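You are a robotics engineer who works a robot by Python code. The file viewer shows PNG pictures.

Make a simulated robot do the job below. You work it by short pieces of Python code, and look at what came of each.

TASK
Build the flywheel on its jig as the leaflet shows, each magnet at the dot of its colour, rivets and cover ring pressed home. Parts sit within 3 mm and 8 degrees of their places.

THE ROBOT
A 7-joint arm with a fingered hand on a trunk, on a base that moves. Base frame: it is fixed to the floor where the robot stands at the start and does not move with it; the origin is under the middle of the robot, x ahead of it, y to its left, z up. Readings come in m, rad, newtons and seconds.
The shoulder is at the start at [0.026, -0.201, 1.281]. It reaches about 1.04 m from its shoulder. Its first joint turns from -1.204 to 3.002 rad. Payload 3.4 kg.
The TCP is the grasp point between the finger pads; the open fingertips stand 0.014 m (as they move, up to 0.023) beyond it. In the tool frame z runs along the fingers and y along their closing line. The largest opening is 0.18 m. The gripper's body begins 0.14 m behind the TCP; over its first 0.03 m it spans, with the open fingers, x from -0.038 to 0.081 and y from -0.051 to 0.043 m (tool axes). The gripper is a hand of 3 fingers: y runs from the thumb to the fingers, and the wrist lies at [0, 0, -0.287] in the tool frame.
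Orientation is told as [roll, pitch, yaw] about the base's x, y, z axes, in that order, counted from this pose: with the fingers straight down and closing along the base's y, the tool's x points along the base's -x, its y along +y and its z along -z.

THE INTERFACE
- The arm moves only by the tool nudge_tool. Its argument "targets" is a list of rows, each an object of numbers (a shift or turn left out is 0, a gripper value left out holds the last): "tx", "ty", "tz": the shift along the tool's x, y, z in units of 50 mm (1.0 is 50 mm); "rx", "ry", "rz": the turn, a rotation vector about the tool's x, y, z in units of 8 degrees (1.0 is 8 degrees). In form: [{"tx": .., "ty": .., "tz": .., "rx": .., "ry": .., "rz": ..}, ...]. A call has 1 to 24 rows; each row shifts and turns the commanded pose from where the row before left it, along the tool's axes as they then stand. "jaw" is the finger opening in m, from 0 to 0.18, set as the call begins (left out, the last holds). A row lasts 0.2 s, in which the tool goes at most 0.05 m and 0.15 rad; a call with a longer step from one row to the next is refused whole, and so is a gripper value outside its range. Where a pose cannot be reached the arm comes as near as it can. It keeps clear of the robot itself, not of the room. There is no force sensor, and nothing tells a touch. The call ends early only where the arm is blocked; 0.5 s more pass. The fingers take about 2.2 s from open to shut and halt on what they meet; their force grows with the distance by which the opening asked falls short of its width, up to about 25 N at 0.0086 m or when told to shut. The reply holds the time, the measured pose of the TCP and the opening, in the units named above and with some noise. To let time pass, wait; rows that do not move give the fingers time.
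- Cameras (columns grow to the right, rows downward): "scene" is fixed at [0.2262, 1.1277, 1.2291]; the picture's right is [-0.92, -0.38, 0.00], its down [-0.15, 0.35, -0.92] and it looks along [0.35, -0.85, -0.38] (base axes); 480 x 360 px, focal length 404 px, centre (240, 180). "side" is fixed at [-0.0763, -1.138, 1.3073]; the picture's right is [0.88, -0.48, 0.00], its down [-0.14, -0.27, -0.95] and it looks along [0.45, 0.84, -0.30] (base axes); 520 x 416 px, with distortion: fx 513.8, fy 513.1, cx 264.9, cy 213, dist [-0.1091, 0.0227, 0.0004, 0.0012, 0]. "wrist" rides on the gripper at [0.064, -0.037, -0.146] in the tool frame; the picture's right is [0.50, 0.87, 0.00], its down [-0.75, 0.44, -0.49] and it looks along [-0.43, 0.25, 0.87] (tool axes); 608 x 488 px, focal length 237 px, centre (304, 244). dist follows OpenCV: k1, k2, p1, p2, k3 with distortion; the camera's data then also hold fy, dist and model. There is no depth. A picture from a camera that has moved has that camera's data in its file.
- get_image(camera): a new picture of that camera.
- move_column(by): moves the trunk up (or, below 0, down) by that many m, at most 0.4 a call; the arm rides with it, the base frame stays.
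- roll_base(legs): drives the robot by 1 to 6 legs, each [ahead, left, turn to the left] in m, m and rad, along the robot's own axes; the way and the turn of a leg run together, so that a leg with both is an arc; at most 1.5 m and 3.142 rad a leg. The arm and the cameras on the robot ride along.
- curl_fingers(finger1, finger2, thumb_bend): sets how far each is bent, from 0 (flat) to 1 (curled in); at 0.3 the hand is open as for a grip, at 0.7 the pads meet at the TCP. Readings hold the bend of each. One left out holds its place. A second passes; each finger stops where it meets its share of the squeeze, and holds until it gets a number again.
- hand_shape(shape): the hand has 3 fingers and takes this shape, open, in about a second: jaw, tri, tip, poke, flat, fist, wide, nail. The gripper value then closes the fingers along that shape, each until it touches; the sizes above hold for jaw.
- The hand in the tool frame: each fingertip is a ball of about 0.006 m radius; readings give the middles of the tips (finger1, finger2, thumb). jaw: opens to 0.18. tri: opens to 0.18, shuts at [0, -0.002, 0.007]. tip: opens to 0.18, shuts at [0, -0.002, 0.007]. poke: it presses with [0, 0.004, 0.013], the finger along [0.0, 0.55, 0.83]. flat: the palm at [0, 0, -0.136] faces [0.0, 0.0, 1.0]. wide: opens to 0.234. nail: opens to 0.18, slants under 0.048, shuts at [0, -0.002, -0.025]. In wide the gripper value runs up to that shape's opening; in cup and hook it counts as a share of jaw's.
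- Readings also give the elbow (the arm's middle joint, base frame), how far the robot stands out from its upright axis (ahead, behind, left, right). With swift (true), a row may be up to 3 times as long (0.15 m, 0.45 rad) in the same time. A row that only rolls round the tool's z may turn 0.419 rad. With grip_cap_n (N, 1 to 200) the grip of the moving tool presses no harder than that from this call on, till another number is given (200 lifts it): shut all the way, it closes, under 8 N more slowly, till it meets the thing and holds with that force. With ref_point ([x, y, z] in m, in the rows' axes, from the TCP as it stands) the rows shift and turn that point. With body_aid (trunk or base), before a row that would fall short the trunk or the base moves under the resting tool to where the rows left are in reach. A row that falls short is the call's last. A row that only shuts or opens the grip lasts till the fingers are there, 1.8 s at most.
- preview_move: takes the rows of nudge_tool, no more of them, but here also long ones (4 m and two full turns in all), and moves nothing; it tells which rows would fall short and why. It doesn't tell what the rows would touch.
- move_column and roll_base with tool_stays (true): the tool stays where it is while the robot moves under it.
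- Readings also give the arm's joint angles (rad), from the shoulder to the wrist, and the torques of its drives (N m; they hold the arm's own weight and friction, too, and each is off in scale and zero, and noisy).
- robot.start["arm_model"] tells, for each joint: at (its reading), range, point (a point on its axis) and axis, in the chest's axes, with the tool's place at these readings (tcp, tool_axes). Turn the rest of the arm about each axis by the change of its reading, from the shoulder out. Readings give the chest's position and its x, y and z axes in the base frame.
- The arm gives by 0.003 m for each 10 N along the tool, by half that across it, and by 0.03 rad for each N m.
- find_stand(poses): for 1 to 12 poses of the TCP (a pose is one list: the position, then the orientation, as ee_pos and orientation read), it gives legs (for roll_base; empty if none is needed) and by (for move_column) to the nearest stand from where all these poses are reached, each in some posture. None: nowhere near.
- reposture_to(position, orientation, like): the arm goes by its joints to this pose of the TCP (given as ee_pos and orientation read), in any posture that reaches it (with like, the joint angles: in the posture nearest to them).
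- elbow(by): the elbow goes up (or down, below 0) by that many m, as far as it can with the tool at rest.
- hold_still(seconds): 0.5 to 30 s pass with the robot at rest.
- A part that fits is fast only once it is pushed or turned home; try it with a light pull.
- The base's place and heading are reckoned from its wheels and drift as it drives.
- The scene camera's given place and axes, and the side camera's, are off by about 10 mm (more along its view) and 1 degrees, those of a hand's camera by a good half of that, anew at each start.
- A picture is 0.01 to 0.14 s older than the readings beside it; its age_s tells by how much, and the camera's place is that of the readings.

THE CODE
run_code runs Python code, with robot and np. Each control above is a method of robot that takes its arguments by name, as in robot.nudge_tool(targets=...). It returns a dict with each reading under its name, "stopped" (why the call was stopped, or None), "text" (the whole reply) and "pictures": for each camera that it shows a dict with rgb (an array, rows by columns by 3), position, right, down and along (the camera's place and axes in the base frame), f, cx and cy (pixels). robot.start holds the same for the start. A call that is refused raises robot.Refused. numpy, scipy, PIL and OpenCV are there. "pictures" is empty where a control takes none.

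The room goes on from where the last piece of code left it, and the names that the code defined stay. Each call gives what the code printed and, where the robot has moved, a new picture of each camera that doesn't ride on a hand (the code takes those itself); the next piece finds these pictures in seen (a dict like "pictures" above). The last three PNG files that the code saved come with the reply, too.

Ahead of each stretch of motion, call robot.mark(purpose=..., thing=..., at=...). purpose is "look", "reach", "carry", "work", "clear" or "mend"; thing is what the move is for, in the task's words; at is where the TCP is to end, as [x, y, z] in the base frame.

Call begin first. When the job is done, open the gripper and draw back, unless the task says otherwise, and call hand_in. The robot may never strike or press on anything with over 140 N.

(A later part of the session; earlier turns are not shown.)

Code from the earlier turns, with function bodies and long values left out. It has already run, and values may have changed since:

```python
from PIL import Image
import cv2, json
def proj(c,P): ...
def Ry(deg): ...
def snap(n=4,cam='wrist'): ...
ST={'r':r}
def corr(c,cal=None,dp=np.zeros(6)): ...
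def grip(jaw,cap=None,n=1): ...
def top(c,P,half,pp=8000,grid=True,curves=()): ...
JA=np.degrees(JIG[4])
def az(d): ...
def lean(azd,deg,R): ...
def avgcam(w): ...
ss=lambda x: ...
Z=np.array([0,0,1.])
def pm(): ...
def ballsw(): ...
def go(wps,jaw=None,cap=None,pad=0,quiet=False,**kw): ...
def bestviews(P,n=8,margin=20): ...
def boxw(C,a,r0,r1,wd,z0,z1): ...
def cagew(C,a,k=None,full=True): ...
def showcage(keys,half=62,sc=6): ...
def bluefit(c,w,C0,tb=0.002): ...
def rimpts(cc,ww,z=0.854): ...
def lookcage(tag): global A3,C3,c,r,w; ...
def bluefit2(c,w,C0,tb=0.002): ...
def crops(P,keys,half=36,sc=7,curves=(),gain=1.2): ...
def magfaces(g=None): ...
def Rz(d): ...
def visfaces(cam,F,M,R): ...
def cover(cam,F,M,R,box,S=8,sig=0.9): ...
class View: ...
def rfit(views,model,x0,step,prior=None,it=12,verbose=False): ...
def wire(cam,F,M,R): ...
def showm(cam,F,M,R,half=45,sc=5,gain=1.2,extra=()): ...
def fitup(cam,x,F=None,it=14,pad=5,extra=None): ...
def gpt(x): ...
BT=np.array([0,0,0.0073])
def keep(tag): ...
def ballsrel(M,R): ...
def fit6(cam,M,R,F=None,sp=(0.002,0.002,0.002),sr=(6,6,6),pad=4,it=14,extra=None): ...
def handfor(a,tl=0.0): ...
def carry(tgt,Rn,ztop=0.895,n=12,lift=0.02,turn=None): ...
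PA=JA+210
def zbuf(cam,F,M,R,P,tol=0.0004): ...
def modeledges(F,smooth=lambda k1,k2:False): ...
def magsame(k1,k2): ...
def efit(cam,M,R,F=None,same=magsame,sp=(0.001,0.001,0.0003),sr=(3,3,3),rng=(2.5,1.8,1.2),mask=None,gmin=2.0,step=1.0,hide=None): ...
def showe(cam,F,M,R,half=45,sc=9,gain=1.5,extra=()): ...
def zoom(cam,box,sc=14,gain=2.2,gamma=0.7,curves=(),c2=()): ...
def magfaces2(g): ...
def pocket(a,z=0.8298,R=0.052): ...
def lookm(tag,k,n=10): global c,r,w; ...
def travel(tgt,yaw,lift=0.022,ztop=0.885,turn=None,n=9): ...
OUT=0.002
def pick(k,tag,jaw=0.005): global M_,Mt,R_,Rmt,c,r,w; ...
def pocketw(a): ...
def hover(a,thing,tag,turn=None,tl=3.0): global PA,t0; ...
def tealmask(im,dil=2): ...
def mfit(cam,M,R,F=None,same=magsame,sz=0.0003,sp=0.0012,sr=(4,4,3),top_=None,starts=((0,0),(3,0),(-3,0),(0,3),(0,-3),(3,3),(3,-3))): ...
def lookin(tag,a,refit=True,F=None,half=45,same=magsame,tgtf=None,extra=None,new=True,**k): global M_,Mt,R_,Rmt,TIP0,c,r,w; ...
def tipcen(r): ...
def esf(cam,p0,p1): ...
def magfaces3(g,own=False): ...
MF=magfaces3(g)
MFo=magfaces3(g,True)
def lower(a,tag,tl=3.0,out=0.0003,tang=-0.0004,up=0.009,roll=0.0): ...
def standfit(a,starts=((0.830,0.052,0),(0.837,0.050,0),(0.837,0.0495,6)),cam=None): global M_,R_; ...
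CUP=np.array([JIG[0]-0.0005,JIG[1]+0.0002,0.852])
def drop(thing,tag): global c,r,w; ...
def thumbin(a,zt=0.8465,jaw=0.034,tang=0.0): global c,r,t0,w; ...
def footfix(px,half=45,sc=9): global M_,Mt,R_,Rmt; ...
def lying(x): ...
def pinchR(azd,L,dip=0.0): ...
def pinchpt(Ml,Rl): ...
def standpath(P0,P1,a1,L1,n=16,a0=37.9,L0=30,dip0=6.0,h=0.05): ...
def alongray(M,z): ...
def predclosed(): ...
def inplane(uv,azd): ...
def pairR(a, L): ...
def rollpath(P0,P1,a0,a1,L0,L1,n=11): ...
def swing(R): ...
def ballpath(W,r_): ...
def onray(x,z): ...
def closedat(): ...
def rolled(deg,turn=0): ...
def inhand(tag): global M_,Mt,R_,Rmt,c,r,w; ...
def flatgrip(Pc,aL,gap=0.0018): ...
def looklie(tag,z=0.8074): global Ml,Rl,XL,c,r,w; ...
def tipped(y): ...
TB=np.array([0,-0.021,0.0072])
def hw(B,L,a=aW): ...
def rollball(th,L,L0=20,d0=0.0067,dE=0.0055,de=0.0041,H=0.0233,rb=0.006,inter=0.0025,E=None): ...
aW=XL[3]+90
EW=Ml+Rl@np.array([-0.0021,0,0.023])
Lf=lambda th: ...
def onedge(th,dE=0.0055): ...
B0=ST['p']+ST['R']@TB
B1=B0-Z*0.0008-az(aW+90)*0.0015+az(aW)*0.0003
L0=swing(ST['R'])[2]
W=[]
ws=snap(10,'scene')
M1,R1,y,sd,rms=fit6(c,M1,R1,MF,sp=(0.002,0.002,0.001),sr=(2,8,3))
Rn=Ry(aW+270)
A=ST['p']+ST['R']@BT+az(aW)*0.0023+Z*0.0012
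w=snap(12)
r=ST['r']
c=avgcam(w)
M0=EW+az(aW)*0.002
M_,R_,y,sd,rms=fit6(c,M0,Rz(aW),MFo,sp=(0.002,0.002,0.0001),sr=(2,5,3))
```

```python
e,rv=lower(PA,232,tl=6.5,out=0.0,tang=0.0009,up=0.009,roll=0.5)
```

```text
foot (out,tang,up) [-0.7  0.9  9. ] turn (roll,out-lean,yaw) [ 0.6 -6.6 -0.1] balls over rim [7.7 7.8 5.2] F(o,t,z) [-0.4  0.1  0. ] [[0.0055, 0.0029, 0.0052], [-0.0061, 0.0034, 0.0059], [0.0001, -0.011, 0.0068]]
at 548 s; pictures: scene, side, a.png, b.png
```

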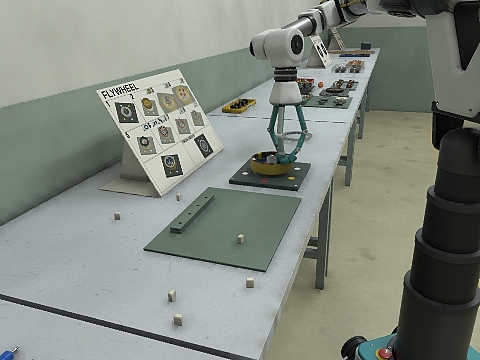

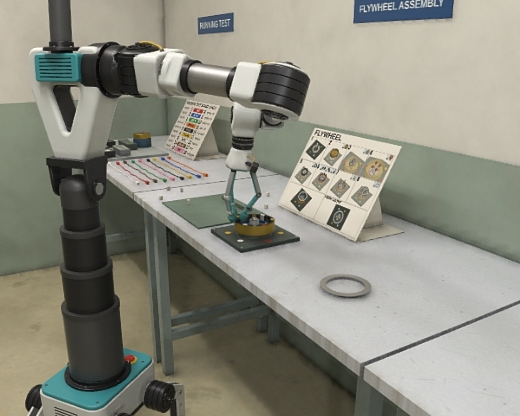

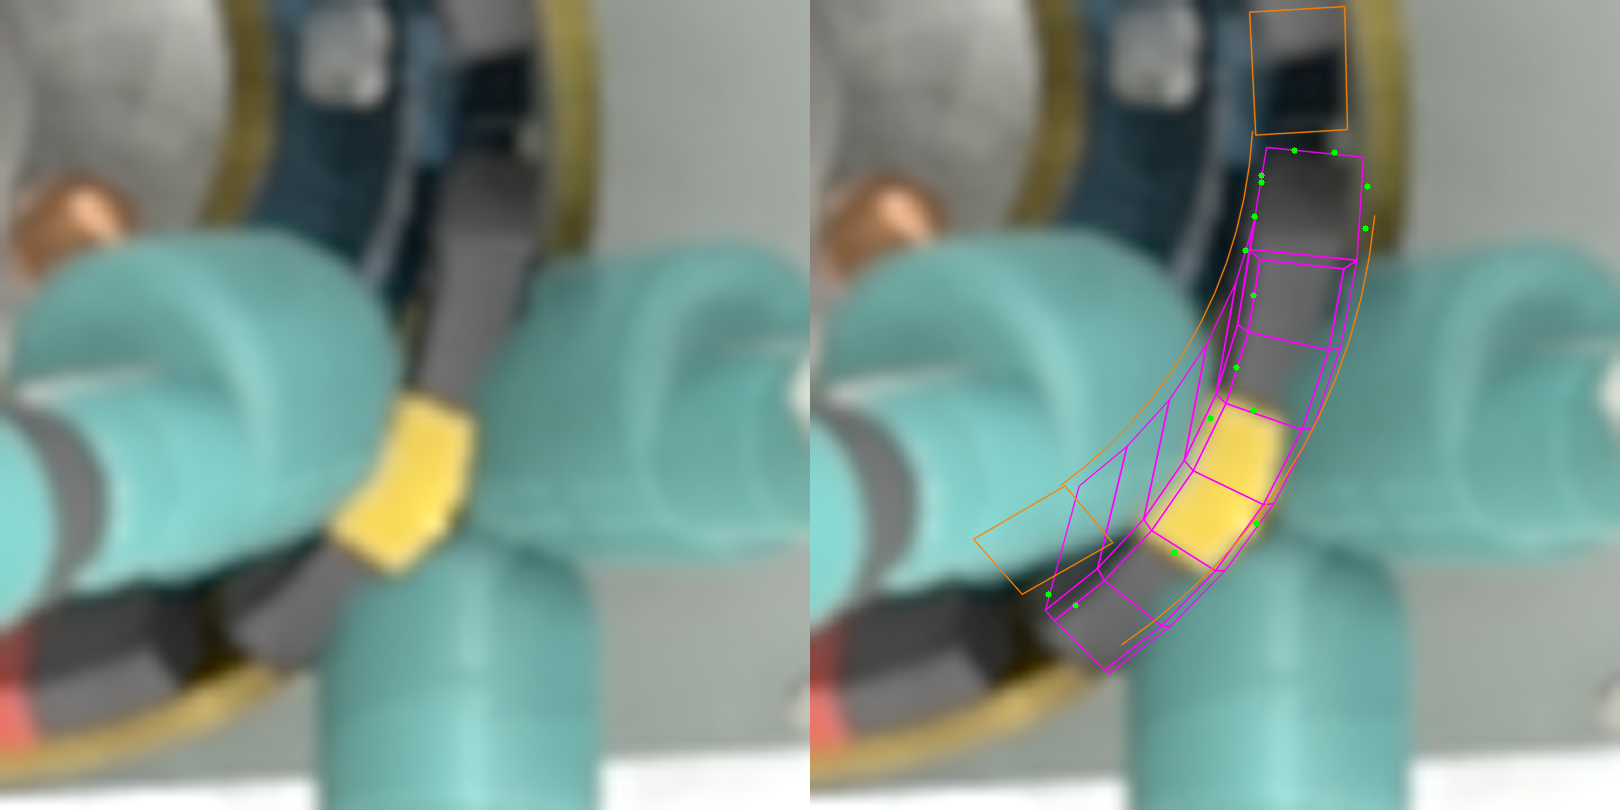

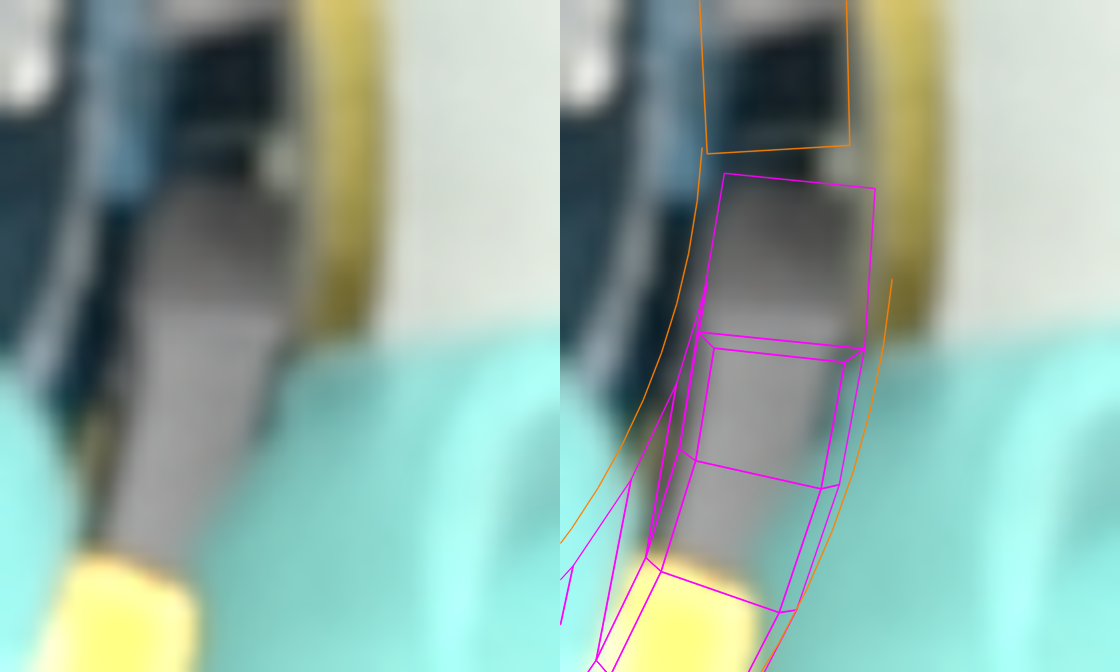

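```python
def trim(tag,o=0,t=0,z=0):
    go([(ST['p']+az(PA)*o+az(PA+90)*t+Z*z,None)],quiet=True);lookin(tag,PA,refit=False)
    b=(292,180,332,228);Image.fromarray(np.hstack([zoom(c,b,14,2.6),zoom(c,b,14,2.6,curves=wire(c,MF,M_,R_),c2=pocketw(PA))])).save('b.png')
trim(233,0.0002,0.0014,-0.0013)
```

```text
foot (out,tang,up) [-0.3  1.8  8.2] turn (roll,out-lean,yaw) [ 0.5 -6.6 -0.1] balls over rim [7.1 7.  4.4] F(o,t,z) [-1.  -0.2  0.7] [[0.0068, 0.0028, 0.0049], [-0.0061, 0.0034, 0.0059], [0.0001, -0.011, 0.0068]]
at 548 s; pictures: scene, side, a.png, b.png
```

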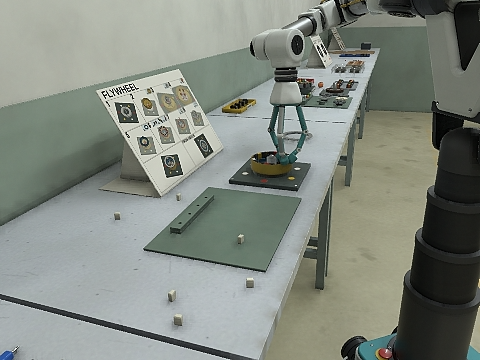

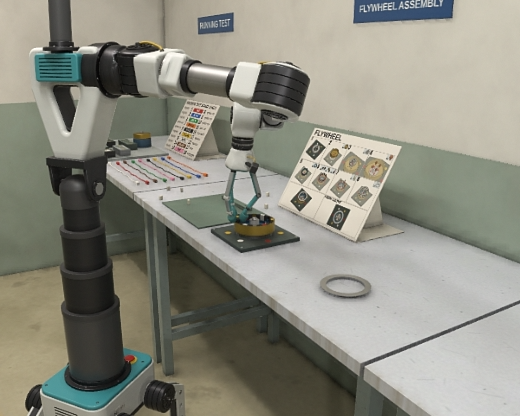

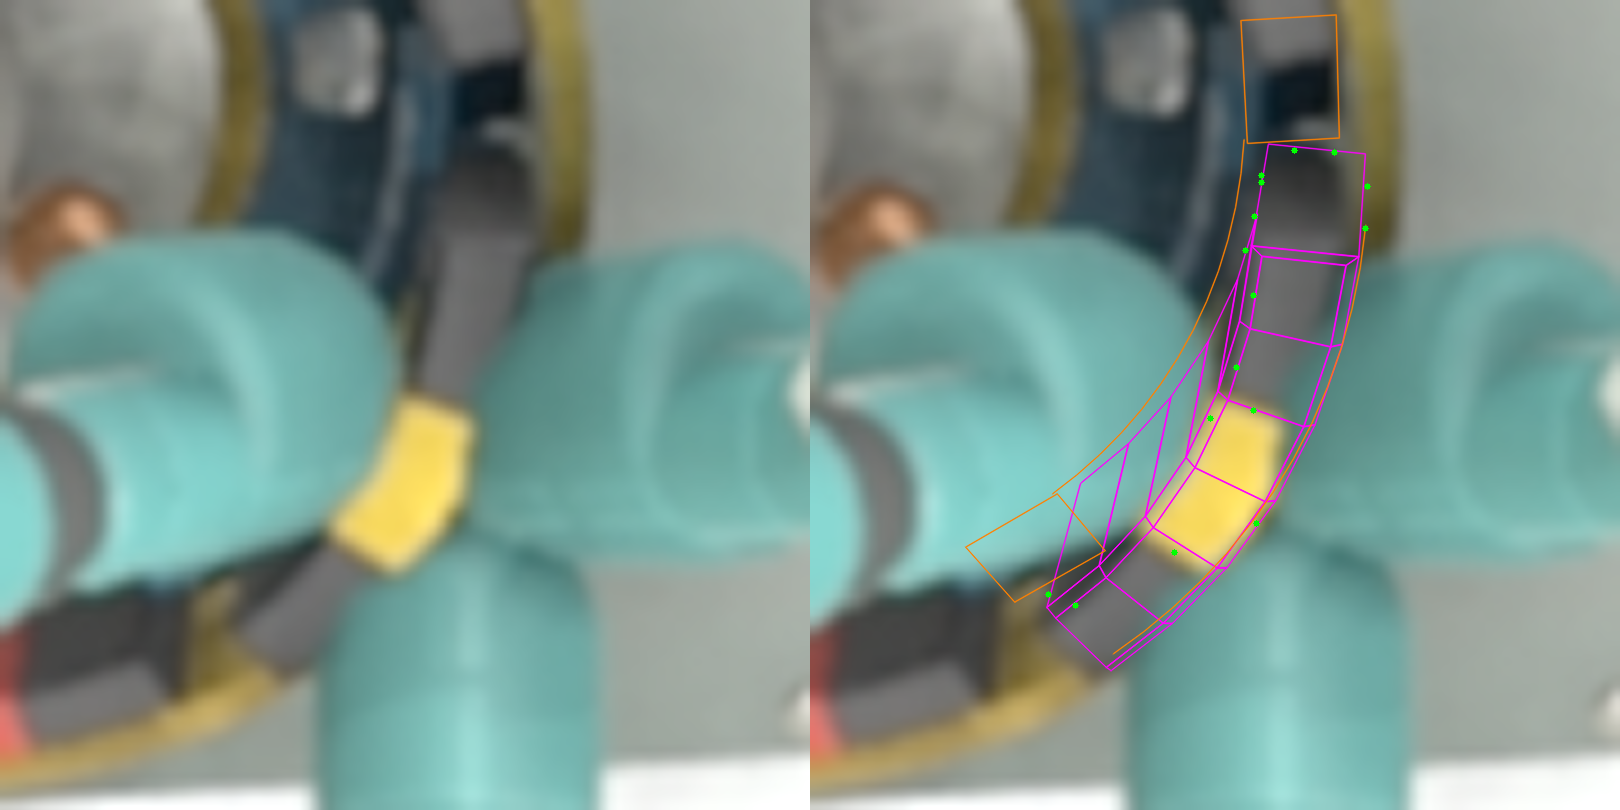

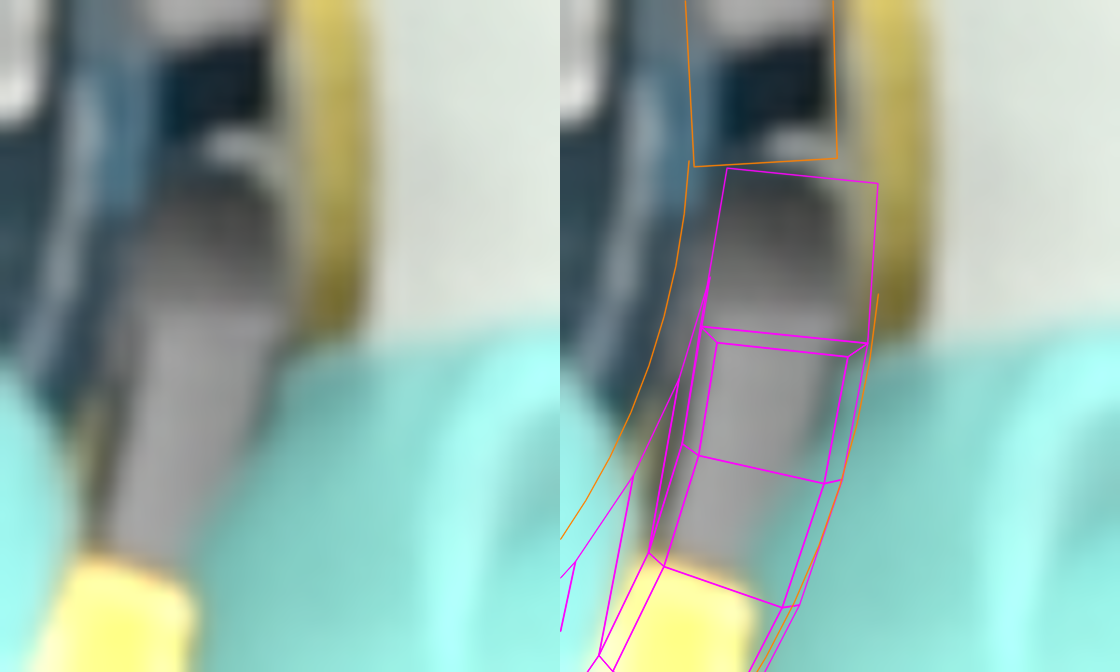

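```python
drop('yellow magnet',234)
```

```text
t 549.7 pos [0.5087 0.1351 0.8645] err mm [-0.4  1.2 -1.3] rot err deg [-0.09  0.15 -0.04] w 0.0218 q [ 1.78  1.84 -2.13  2.31 -1.79  1.25  1.72] stopped None
tips [[0.0139, 0.0084, 0.0067], [-0.0137, 0.0085, 0.0066], [-0.0006, -0.0164, 0.0076]] [0.66, 0.66, 0.65]
0.830 [-0.5 -0.5 -0.1] [-0.3 -1.6  0.1] rms 0.37 36
0.837 [-2.  -0.7  6.6] [-7.  -3.4 -3.6] rms 0.40 40
0.837 [-4.7 -0.8  7.5] [-1.  15.1 -2.8] rms 0.28 20
at 550 s; pictures: scene, side, a.png
```

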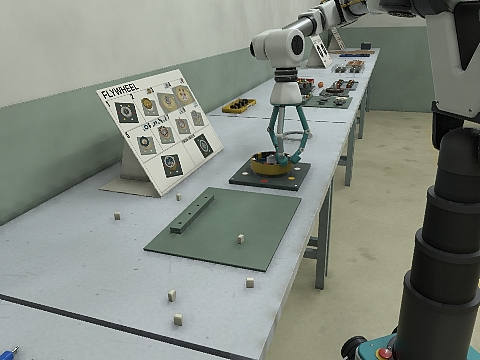

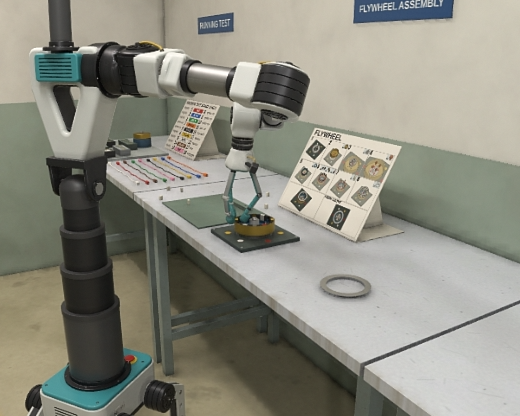

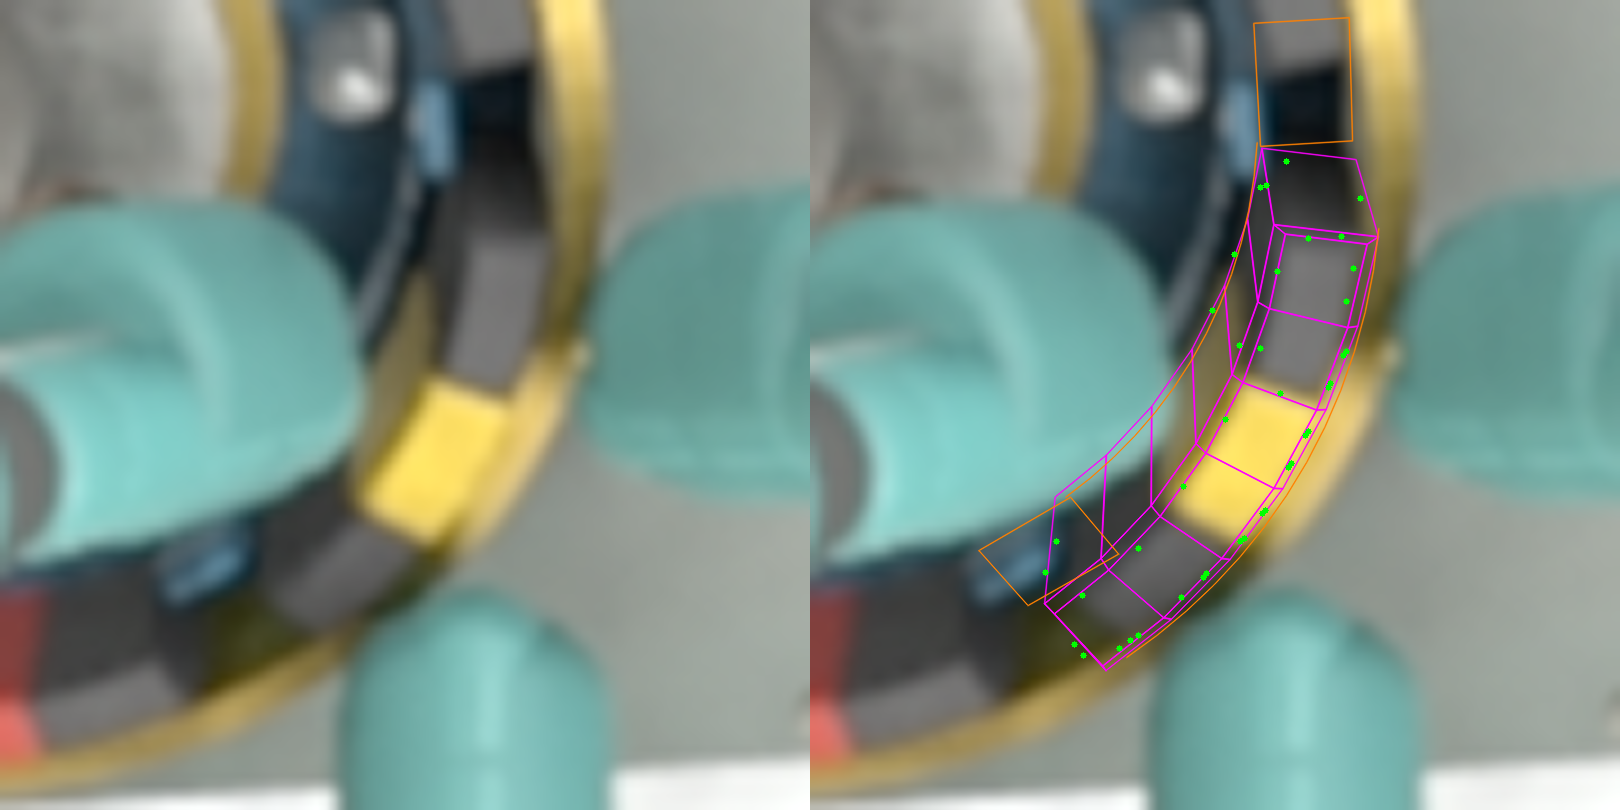

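```python
SP0={'A':(0.497,0.50,0.806),'B':(0.437,0.607,0.8005),'C':(0.54,0.685,0.8005),'D':(0.503,0.73,0.8005),'E':(0.725,0.349,0.8005),'F':(0.806,0.481,0.8005)}
for k,p in SP0.items(): print(k,bestviews(np.array(p)+Z*0.008,14,12))
rows=[]
for k,ks in (('A',None),('B',None),('C',None)):
    P=np.array(SP0[k])+Z*0.008;bv=bestviews(P,30,14);sel=[];last=None
    for b in bv:
        if all(abs(b[2]-s[2])+abs(b[3]-s[3])>25 for s in sel): sel.append(b)
    rows.append(crops(P,[s[1] for s in sel[:5]],24,7,gain=0.9))
Image.fromarray(np.vstack(rows)).save('a.png')
Image.fromarray(showm(c,MF,pocket(PA),Rz(PA),45,9,1.5)).save('b.png')
```

```text
A [(0.135, 'w188', 84, 21), (0.148, 'w180', 225, 139), (0.149, 'w179', 225, 140), (0.168, 'w178', 228, 142), (0.168, 'w37', 31, 103), (0.169, 'w42', 18, 190), (0.181, 'w230', 400, 230), (0.182, 'w229', 401, 231), (0.183, 'w224', 408, 275), (0.183, 'w225', 409, 276), (0.184, 'w222', 406, 278), (0.186, 'w223', 407, 277), (0.187, 'w226', 399, 255), (0.195, 'w221', 401, 267)]
B [(0.125, 'w229', 460, 19), (0.126, 'w230', 457, 17), (0.127, 'w227', 480, 27), (0.13, 'w224', 529, 102), (0.13, 'w225', 531, 102), (0.132, 'w222', 525, 108), (0.133, 'w223', 524, 108), (0.135, 'w226', 511, 80), (0.142, 'w221', 509, 105), (0.15, 'w178', 39, 62), (0.177, 'w2', 509, 144), (0.177, 'w219', 509, 144), (0.177, 'w220', 509, 144), (0.185, 'w216', 497, 139)]
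C [(0.13, 'w199', 282, 68), (0.13, 'w200', 281, 68), (0.151, 'w198', 290, 81), (0.161, 'w206', 372, 178), (0.161, 'w207', 373, 179), (0.179, 'w205', 369, 179), (0.23, 'w2', 583, 182), (0.23, 'w219', 583, 182), (0.23, 'w220', 583, 182), (0.256, 'w216', 543, 166), (0.256, 'w217', 542, 167), (0.257, 'w218', 543, 167), (0.264, 'w215', 528, 154), (0.27, 'w32', 168, 337)]
D [(0.12, 'w199', 173, 16), (0.12, 'w200', 172, 16), (0.139, 'w206', 322, 99), (0.139, 'w207', 323, 101), (0.141, 'w198', 197, 39), (0.156, 'w205', 326, 108), (0.23, 'w215', 578, 95), (0.299, 'w32', 175, 367), (0.301, 'w135', 386, 417), (0.301, 'w136', 386, 417), (0.305, 'w21', 544, 403), (0.305, 'w22', 544, 402), (0.318, 'w34', 319, 385), (0.325, 'w134', 356, 407)]
E [(0.188, 'w189', 451, 230), (0.188, 'w190', 451, 230), (0.204, 'w188', 438, 225), (0.215, 'w43', 381, 329), (0.221, 'w204', 559, 201), (0.222, 'w203', 558, 201), (0.223, 'w202', 560, 199), (0.236, 'w201', 546, 192), (0.237, 'w39', 273, 353), (0.237, 'w40', 273, 353), (0.238, 'w38', 273, 352), (0.241, 'w21', 193, 334), (0.242, 'w22', 193, 334), (0.249, 'w42', 326, 330)]
F [(0.129, 'w134', 367, 34), (0.139, 'w43', 434, 146), (0.167, 'wa', 313, 386), (0.167, 'wb', 314, 386), (0.17, 'w45', 314, 383), (0.173, 'w44', 309, 380), (0.173, 'we', 307, 383), (0.174, 'wc', 307, 383), (0.174, 'wg', 307, 383), (0.183, 'w42', 440, 213), (0.186, 'w39', 414, 270), (0.186, 'w40', 414, 270), (0.187, 'w38', 412, 269), (0.208, 'w36', 409, 258)]
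at 550 s; pictures: a.png, b.png
```

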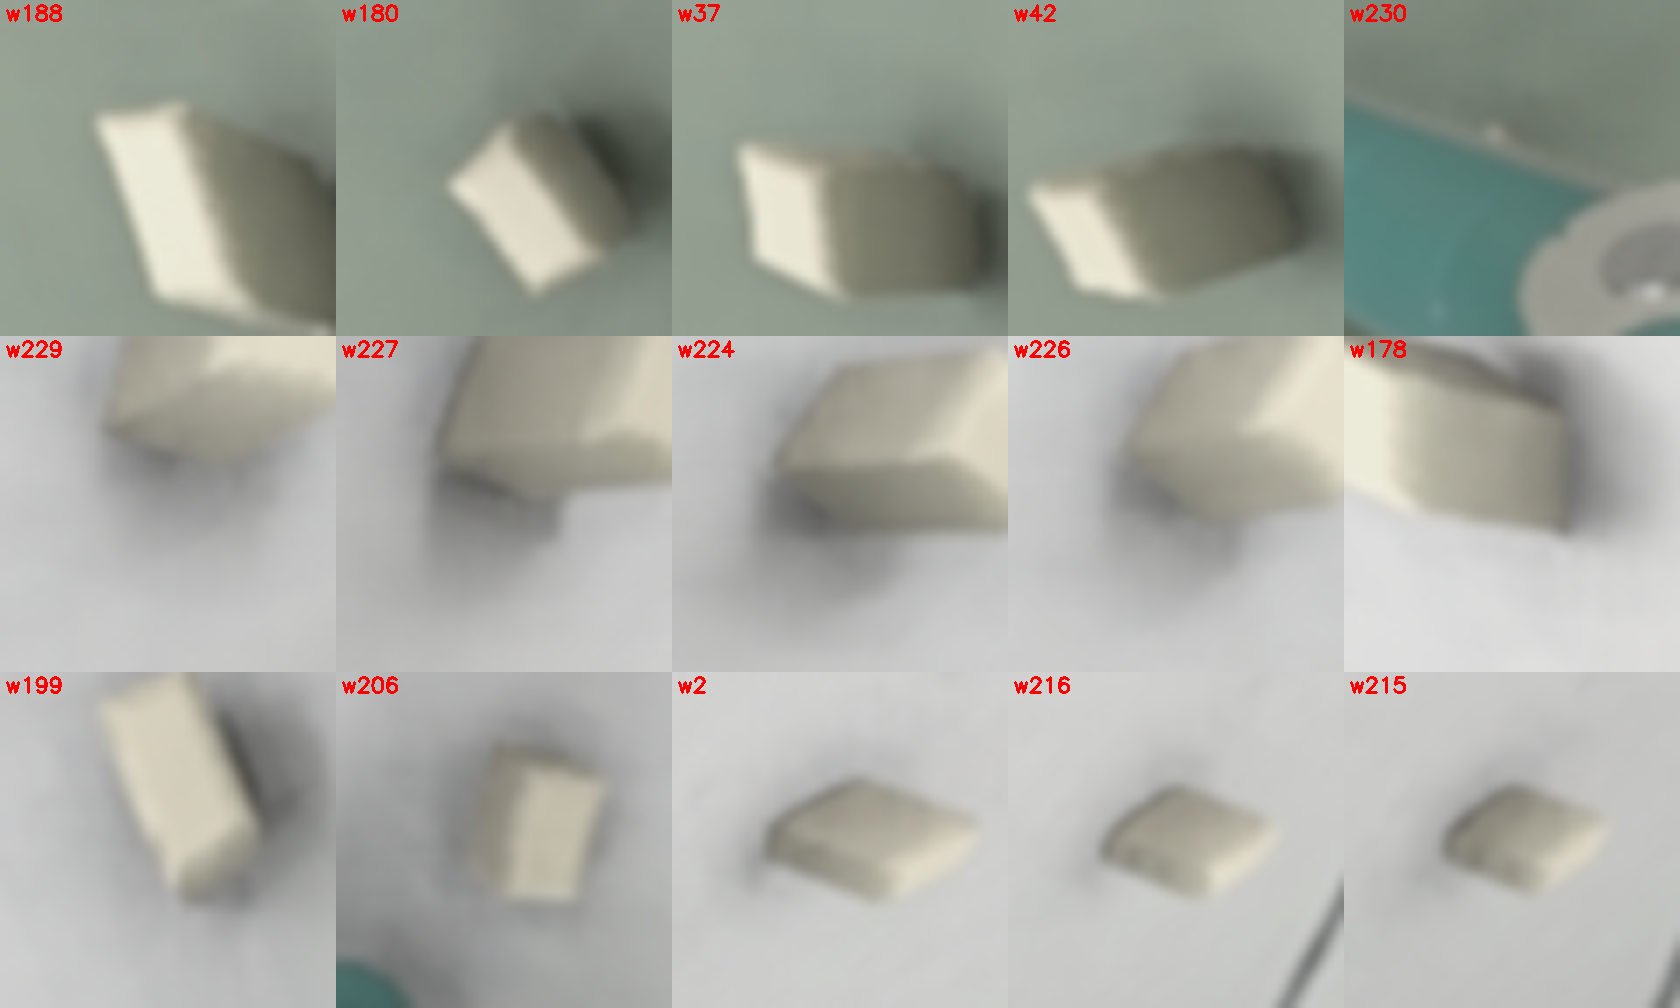

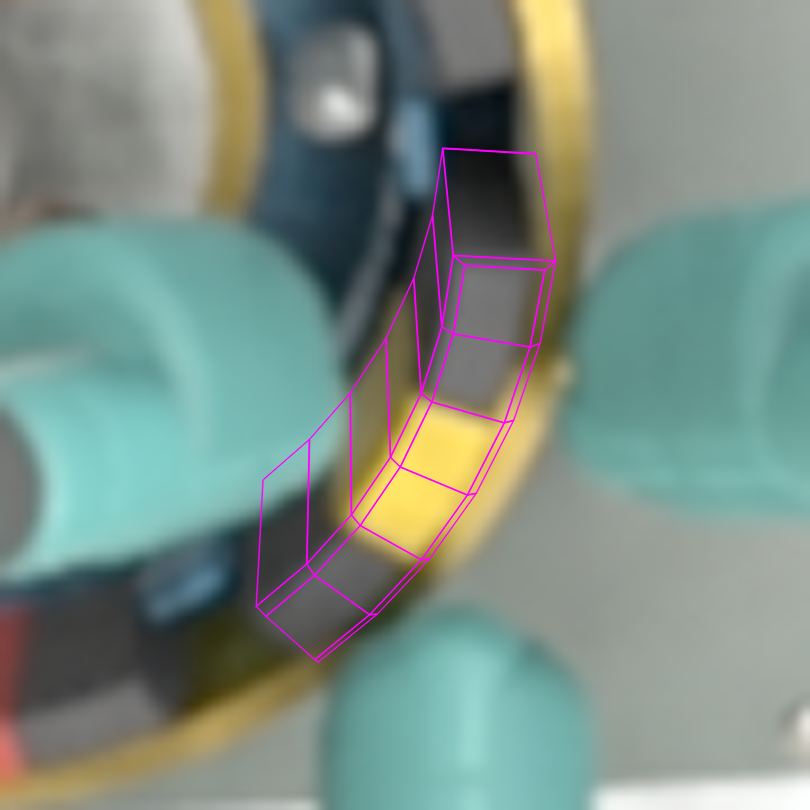

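```python
VW={'A':['w180','w188','w37','w178'],'B':['w221','w224','w178','w219'],'C':['w199','w206','w198','w205'],'D':['w206','w198','w205','w199'],'E':['w189','w188','w43','w204'],'F':['w134','w43','wa','w42']}
def topz(cc,P,half=0.014,pp=10000,gain=1.0):
    im=top(cc,P,half,pp,grid=False).astype(np.float32);return np.clip((im-im.min())/(im.max()-im.min()+1)*255,0,255).astype(np.uint8)
rows=[]
for k,ks in VW.items():
    P=np.array(SP0[k])+Z*0.015;rows.append(np.vstack([topz(corr(globals()[q]),P) for q in ks]))
Image.fromarray(np.hstack(rows)).save('a.png')
```

```text
at 550 s; pictures: a.png
```

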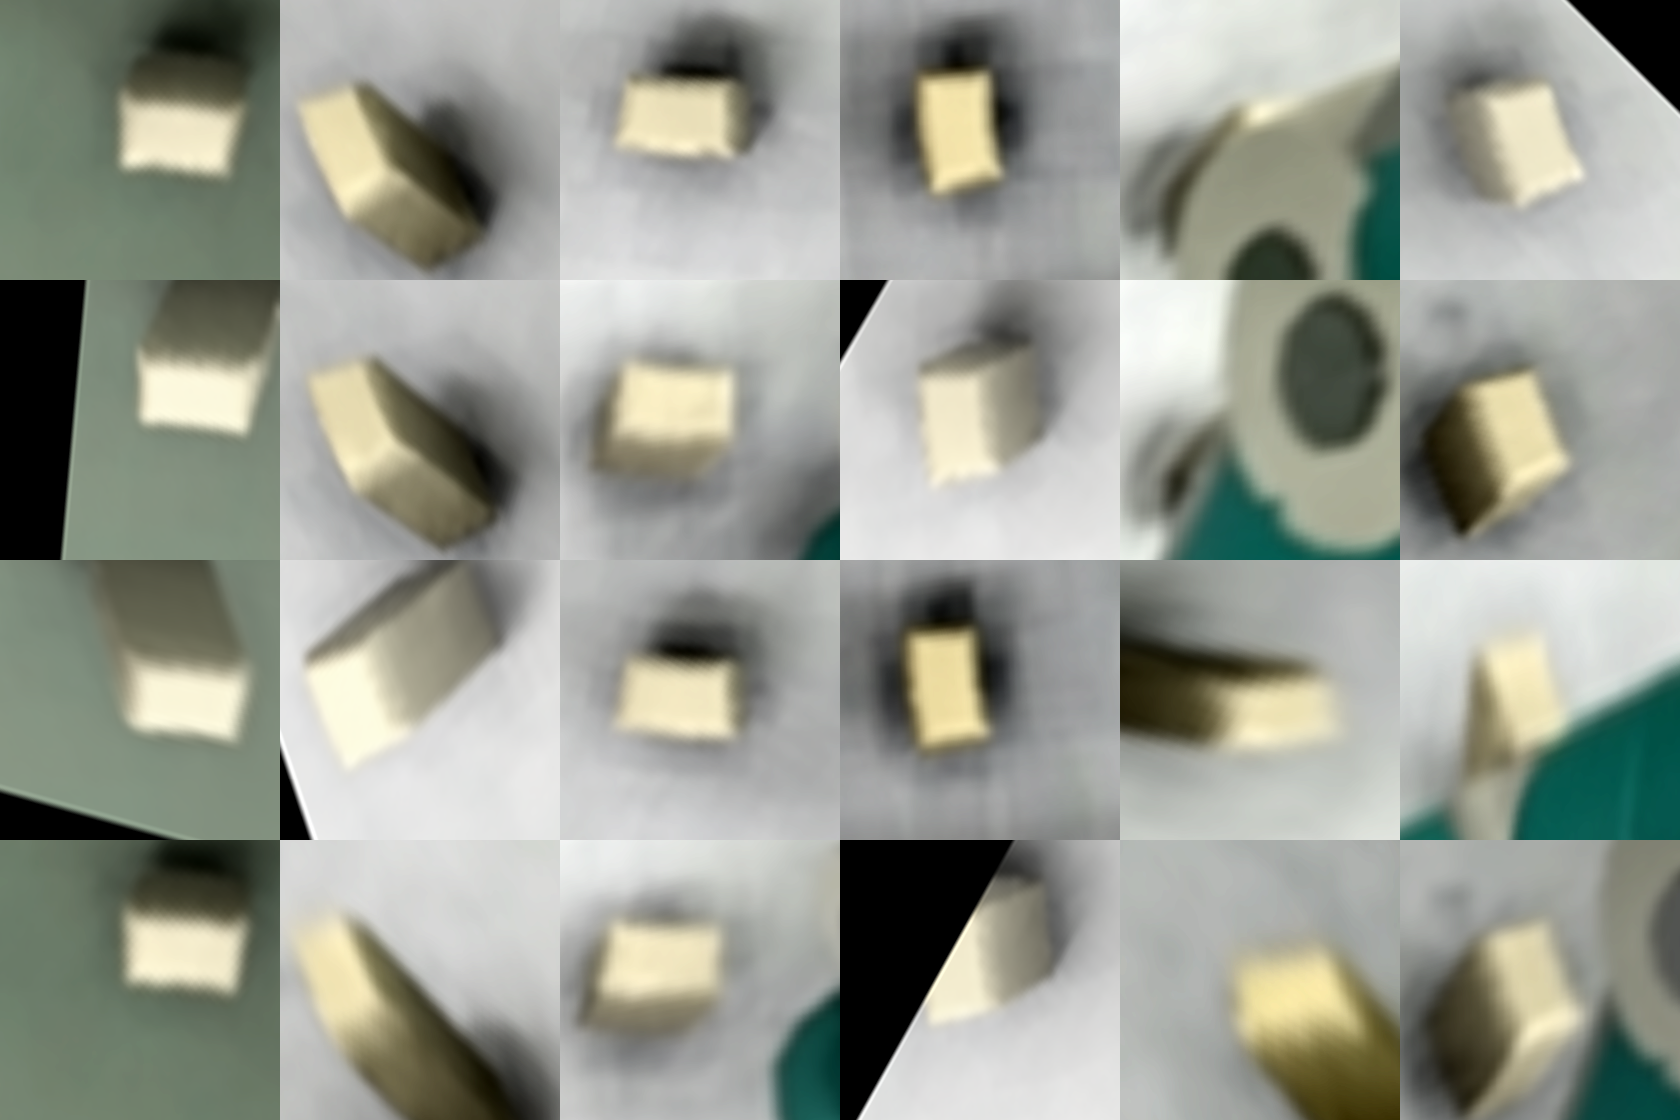

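```python
def spfaces(T=0.0072,Wm=0.0114,H=0.0155,Rc=0.0505,bv=0.0,n=2,kt=1.0):
    ha=Wm/2/Rc;A=np.linspace(-1,1,n+1)
    def ring(dr,z,sh=0):
        return [np.array([(Rc+dr)*np.cos(a*(ha))-Rc,a*(Wm/2+kt*dr*ha-sh),z]) for a in A]
    I0,O0,I1,O1=ring(-T/2,0),ring(T/2,0),ring(-T/2,H),ring(T/2,H);F=[]
    F.append((np.array([I1[0],O1[0]]+O1[1:]+I1[:0:-1]),0))
    for i in range(n):
        F.append((np.array([O0[i],O0[i+1],O1[i+1],O1[i]]),1));F.append((np.array([I0[i+1],I0[i],I1[i],I1[i+1]]),2))
    F.append((np.array([I0[0],O0[0],O1[0],I1[0]]),3));F.append((np.array([O0[-1],I0[-1],I1[-1],O1[-1]]),4))
    F.append((np.array(([I0[0],O0[0]]+O0[1:]+I0[:0:-1])[::-1]),5));return F
SF=spfaces()
S0={'A':[0.4975,0.4958,0.806,-3],'B':[0.4365,0.6145,0.8005,115],'C':[0.5415,0.6865,0.8005,177],'D':[0.5045,0.7325,0.8005,97],'F':[0.806,0.481,0.8005,110],'E':[0.7245,0.3475,0.8005,0]}
VW={'A':['w180','w188','w37','w178'],'B':['w221','w224','w178'],'C':['w199','w206','w198','w205'],'D':['w206','w198','w205'],'F':['w134','w43','w42']}
PS={}
for k,ks in VW.items():
    for q in ks:
        cc=corr(globals()[q]);out=[]
        for fl in (0,180):
            x,rms=fitup(cc,[*S0[k][:3],S0[k][3]+fl],SF,it=10,pad=4);out.append((round(rms,2),np.round(x,4).tolist()))
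        PS[(k,q)]=out[0][1];print(k,q,out)
```

```text
A w180 [(np.float64(6.55), [0.4976, 0.4962, 0.806, -4.7774]), (np.float64(6.58), [0.4974, 0.4962, 0.806, 175.1863])]
A w188 [(np.float64(9.72), [0.5001, 0.4942, 0.806, -3.6849]), (np.float64(9.69), [0.4998, 0.4941, 0.806, 174.7003])]
A w37 [(np.float64(8.62), [0.4977, 0.4956, 0.806, -4.6386]), (np.float64(8.96), [0.4974, 0.4956, 0.806, 175.7965])]
A w178 [(np.float64(4.84), [0.5001, 0.4956, 0.806, -5.2773]), (np.float64(5.61), [0.4998, 0.4957, 0.806, 174.2128])]
B w221 [(np.float64(7.26), [0.4356, 0.6141, 0.8005, 119.3504]), (np.float64(7.33), [0.4357, 0.6138, 0.8005, 303.5956])]
B w224 [(np.float64(8.42), [0.4361, 0.6132, 0.8005, 118.9983]), (np.float64(8.11), [0.4362, 0.613, 0.8005, 304.4143])]
B w178 [(np.float64(9.82), [0.437, 0.6132, 0.8005, 118.6155]), (np.float64(11.24), [0.4372, 0.6132, 0.8005, 284.4118])]
C w199 [(np.float64(5.22), [0.542, 0.6874, 0.8005, 177.9086]), (np.float64(5.57), [0.5423, 0.6875, 0.8005, 360.9829])]
C w206 [(np.float64(3.26), [0.5413, 0.6876, 0.8005, 177.0428]), (np.float64(3.5), [0.5415, 0.6875, 0.8005, 355.6688])]
C w198 [(np.float64(4.96), [0.5399, 0.6874, 0.8005, 175.8928]), (np.float64(5.45), [0.5402, 0.6874, 0.8005, 357.1092])]
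C w205 [(np.float64(3.64), [0.5416, 0.6889, 0.8005, 180.5155]), (np.float64(3.86), [0.5419, 0.6889, 0.8005, 359.5119])]
D w206 [(np.float64(4.81), [0.5038, 0.7323, 0.8005, 97.6098]), (np.float64(5.48), [0.5037, 0.732, 0.8005, 276.8469])]
D w198 [(np.float64(8.12), [0.5021, 0.7323, 0.8005, 100.5798]), (np.float64(8.79), [0.5023, 0.7321, 0.8005, 278.1442])]
D w205 [(np.float64(5.05), [0.5041, 0.7334, 0.8005, 94.9828]), (np.float64(5.62), [0.5042, 0.7333, 0.8005, 276.8777])]
F w134 [(np.float64(5.27), [0.8058, 0.4821, 0.8005, 108.7812]), (np.float64(5.21), [0.8058, 0.4818, 0.8005, 288.0803])]
F w43 [(np.float64(4.77), [0.8046, 0.4835, 0.8005, 107.472]), (np.float64(4.93), [0.8046, 0.4832, 0.8005, 290.4645])]
F w42 [(np.float64(5.15), [0.8052, 0.4824, 0.8005, 107.4923]), (np.float64(5.54), [0.8052, 0.4821, 0.8005, 292.07])]
at 550 s; pictures: none, as the robot has not moved
```

```python
def bands(F,nb=3):
    out=[]
    for p,k in F:
        if k in (0,5): out.append((p,k));continue
        for j in range(nb):
            a,b=j/nb,(j+1)/nb;out.append((np.array([p[0]+(p[3]-p[0])*a,p[1]+(p[2]-p[1])*a,p[1]+(p[2]-p[1])*b,p[0]+(p[3]-p[0])*b]),10*k+j))
    return out
use=[('A','w180'),('A','w37'),('A','w178'),('A','w188'),('B','w221'),('B','w178'),('C','w199'),('C','w206'),('D','w206'),('D','w198'),('F','w134'),('F','w43')]
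cs=[corr(globals()[q]) for k,q in use];P_=[np.array(PS[u]) for u in use];g=np.array([0.0072,0.0114,0.0155,1.0])
for rep in range(3):
    Fb=bands(spfaces(g[0],g[1],g[2],kt=g[3]))
    for i in range(len(use)): P_[i]=np.array(fitup(cs[i],P_[i],Fb,it=6,pad=3)[0])
    vs=[View(cc,Fb,p[:3],Rz(p[3]),pad=3) for cc,p in zip(cs,P_)]
    def model(g_):
        Fb=bands(spfaces(g_[0],g_[1],g_[2],kt=g_[3]));out=[]
        for cc,p in zip(cs,P_):
            d=p[:3]+Z*g[2]-cc['position'];M=p[:3]+np.r_[d[:2]/d[2]*(g_[2]-g[2])*0.75,0];out.append((Fb,M,Rz(p[3])))
        return out
    g2,sd,rms=rfit(vs,model,g,[0.0004,0.0004,0.0006,0.5],it=6);P_=[np.r_[m[1],p[3]] for m,p in zip(model(g2),P_)];g=g2;print(g.round(4),sd.round(5),rms)
SF=spfaces(g[0],g[1],g[2],kt=1.0);SFo=bands(SF)
for u,p in zip(use,P_): print(u,p.round(4))
ims=[showm(cc,SF,p[:3],Rz(p[3]),20,9,0.9) for cc,p in zip(cs,P_)];Image.fromarray(np.vstack([np.hstack(ims[i:i+4]) for i in (0,4,8)])).save('a.png')
```

```text
[0.0065 0.0109 0.0155 1.0059] [0.     0.     0.0001 0.0511] 4.41691083978987
[0.0065 0.0109 0.0155 1.0059] [0.     0.     0.0001 0.0506] 4.343215800549069
[0.0065 0.0109 0.0155 1.0059] [0.     0.     0.0001 0.0521] 4.329326958927089
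('A', 'w180') [ 0.4975  0.4963  0.806  -5.5986]
('A', 'w37') [ 0.4977  0.4955  0.806  -5.92  ]
('A', 'w178') [ 0.5     0.4956  0.806  -5.6606]
('A', 'w188') [ 0.5     0.4943  0.806  -5.0485]
('B', 'w221') [  0.4359   0.6141   0.8005 117.8398]
('B', 'w178') [  0.4371   0.6134   0.8005 115.0626]
('C', 'w199') [  0.5421   0.6873   0.8005 179.2979]
('C', 'w206') [  0.5415   0.6874   0.8005 176.7933]
('D', 'w206') [ 0.504   0.7324  0.8005 97.8792]
('D', 'w198') [  0.5024   0.7323   0.8005 100.8352]
('F', 'w134') [  0.8059   0.482    0.8005 108.4682]
('F', 'w43') [  0.8048   0.4834   0.8005 107.9046]
at 550 s; pictures: a.png
```

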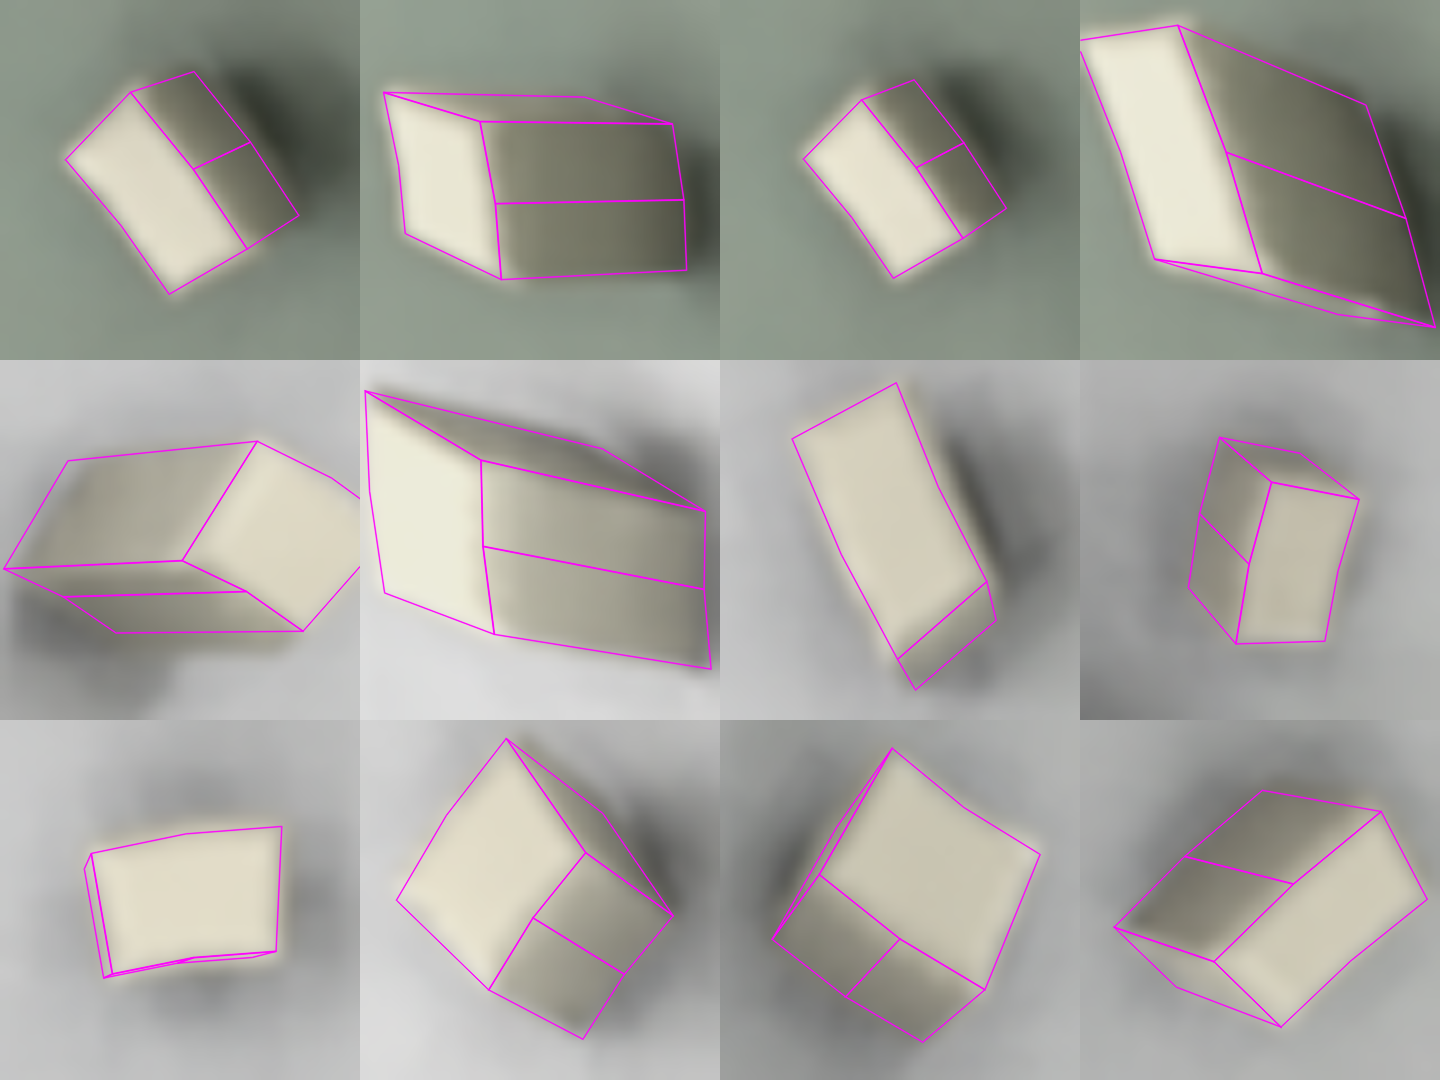

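```python
SH=0.0155;SF=spfaces(0.0068,0.0111,SH);SFo=bands(SF)
def polar(cam,a,z=0.852,half=0.016,R0_=0.040,R1_=0.061,pp=12000,gain=1.6,curves=()):
    e=az(a);t=az(a+90);us=np.arange(-half,half,1/pp);vs=np.arange(R1_,R0_,-1/pp)
    P=np.r_[CUP[:2],z]+e*vs[:,None,None]-t*us[None,:,None];uv=proj(cam,P.reshape(-1,3)).reshape(len(vs),len(us),2).astype(np.float32)
    im=cv2.remap(np.asarray(cam['rgb'],np.float32),uv[...,0]-0.5,uv[...,1]-0.5,cv2.INTER_CUBIC);im=(np.clip(im*gain/255,0,1)**0.7*255).astype(np.uint8).copy()
    for k in range(-10,11,2): x=int((half+k/1000)*pp);cv2.line(im,(x,0),(x,12 if k%10 else 24),(255,0,255),1)
    for R_ in (0.0475,0.0545): cv2.line(im,(0,int((R1_-R_)*pp)),(20,int((R1_-R_)*pp)),(255,0,255),1)
    for s in (-1,1): cv2.line(im,(int((half+s*0.00519)*pp),int((R1_-0.0472)*pp)),(int((half+s*0.00591)*pp),int((R1_-0.0537)*pp)),(0,255,0),1)
    for C in curves:
        q=C-np.r_[CUP[:2],z];cv2.polylines(im,[(np.c_[(half-q@t)*pp,(R1_-q@e)*pp]*16).astype(np.int32)],False,(255,128,0),1,cv2.LINE_AA,4)
    cv2.putText(im,'%d'%a,(3,im.shape[0]-6),0,0.6,(255,0,0),2);return im
rows=[np.hstack([polar(cc,JA+60*k,half=0.0125) for k in range(6)]) for cc in (c234,c231,c210,c208)]
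Image.fromarray(np.vstack(rows)).save('a.png')
```

```text
at 550 s; pictures: a.png
```

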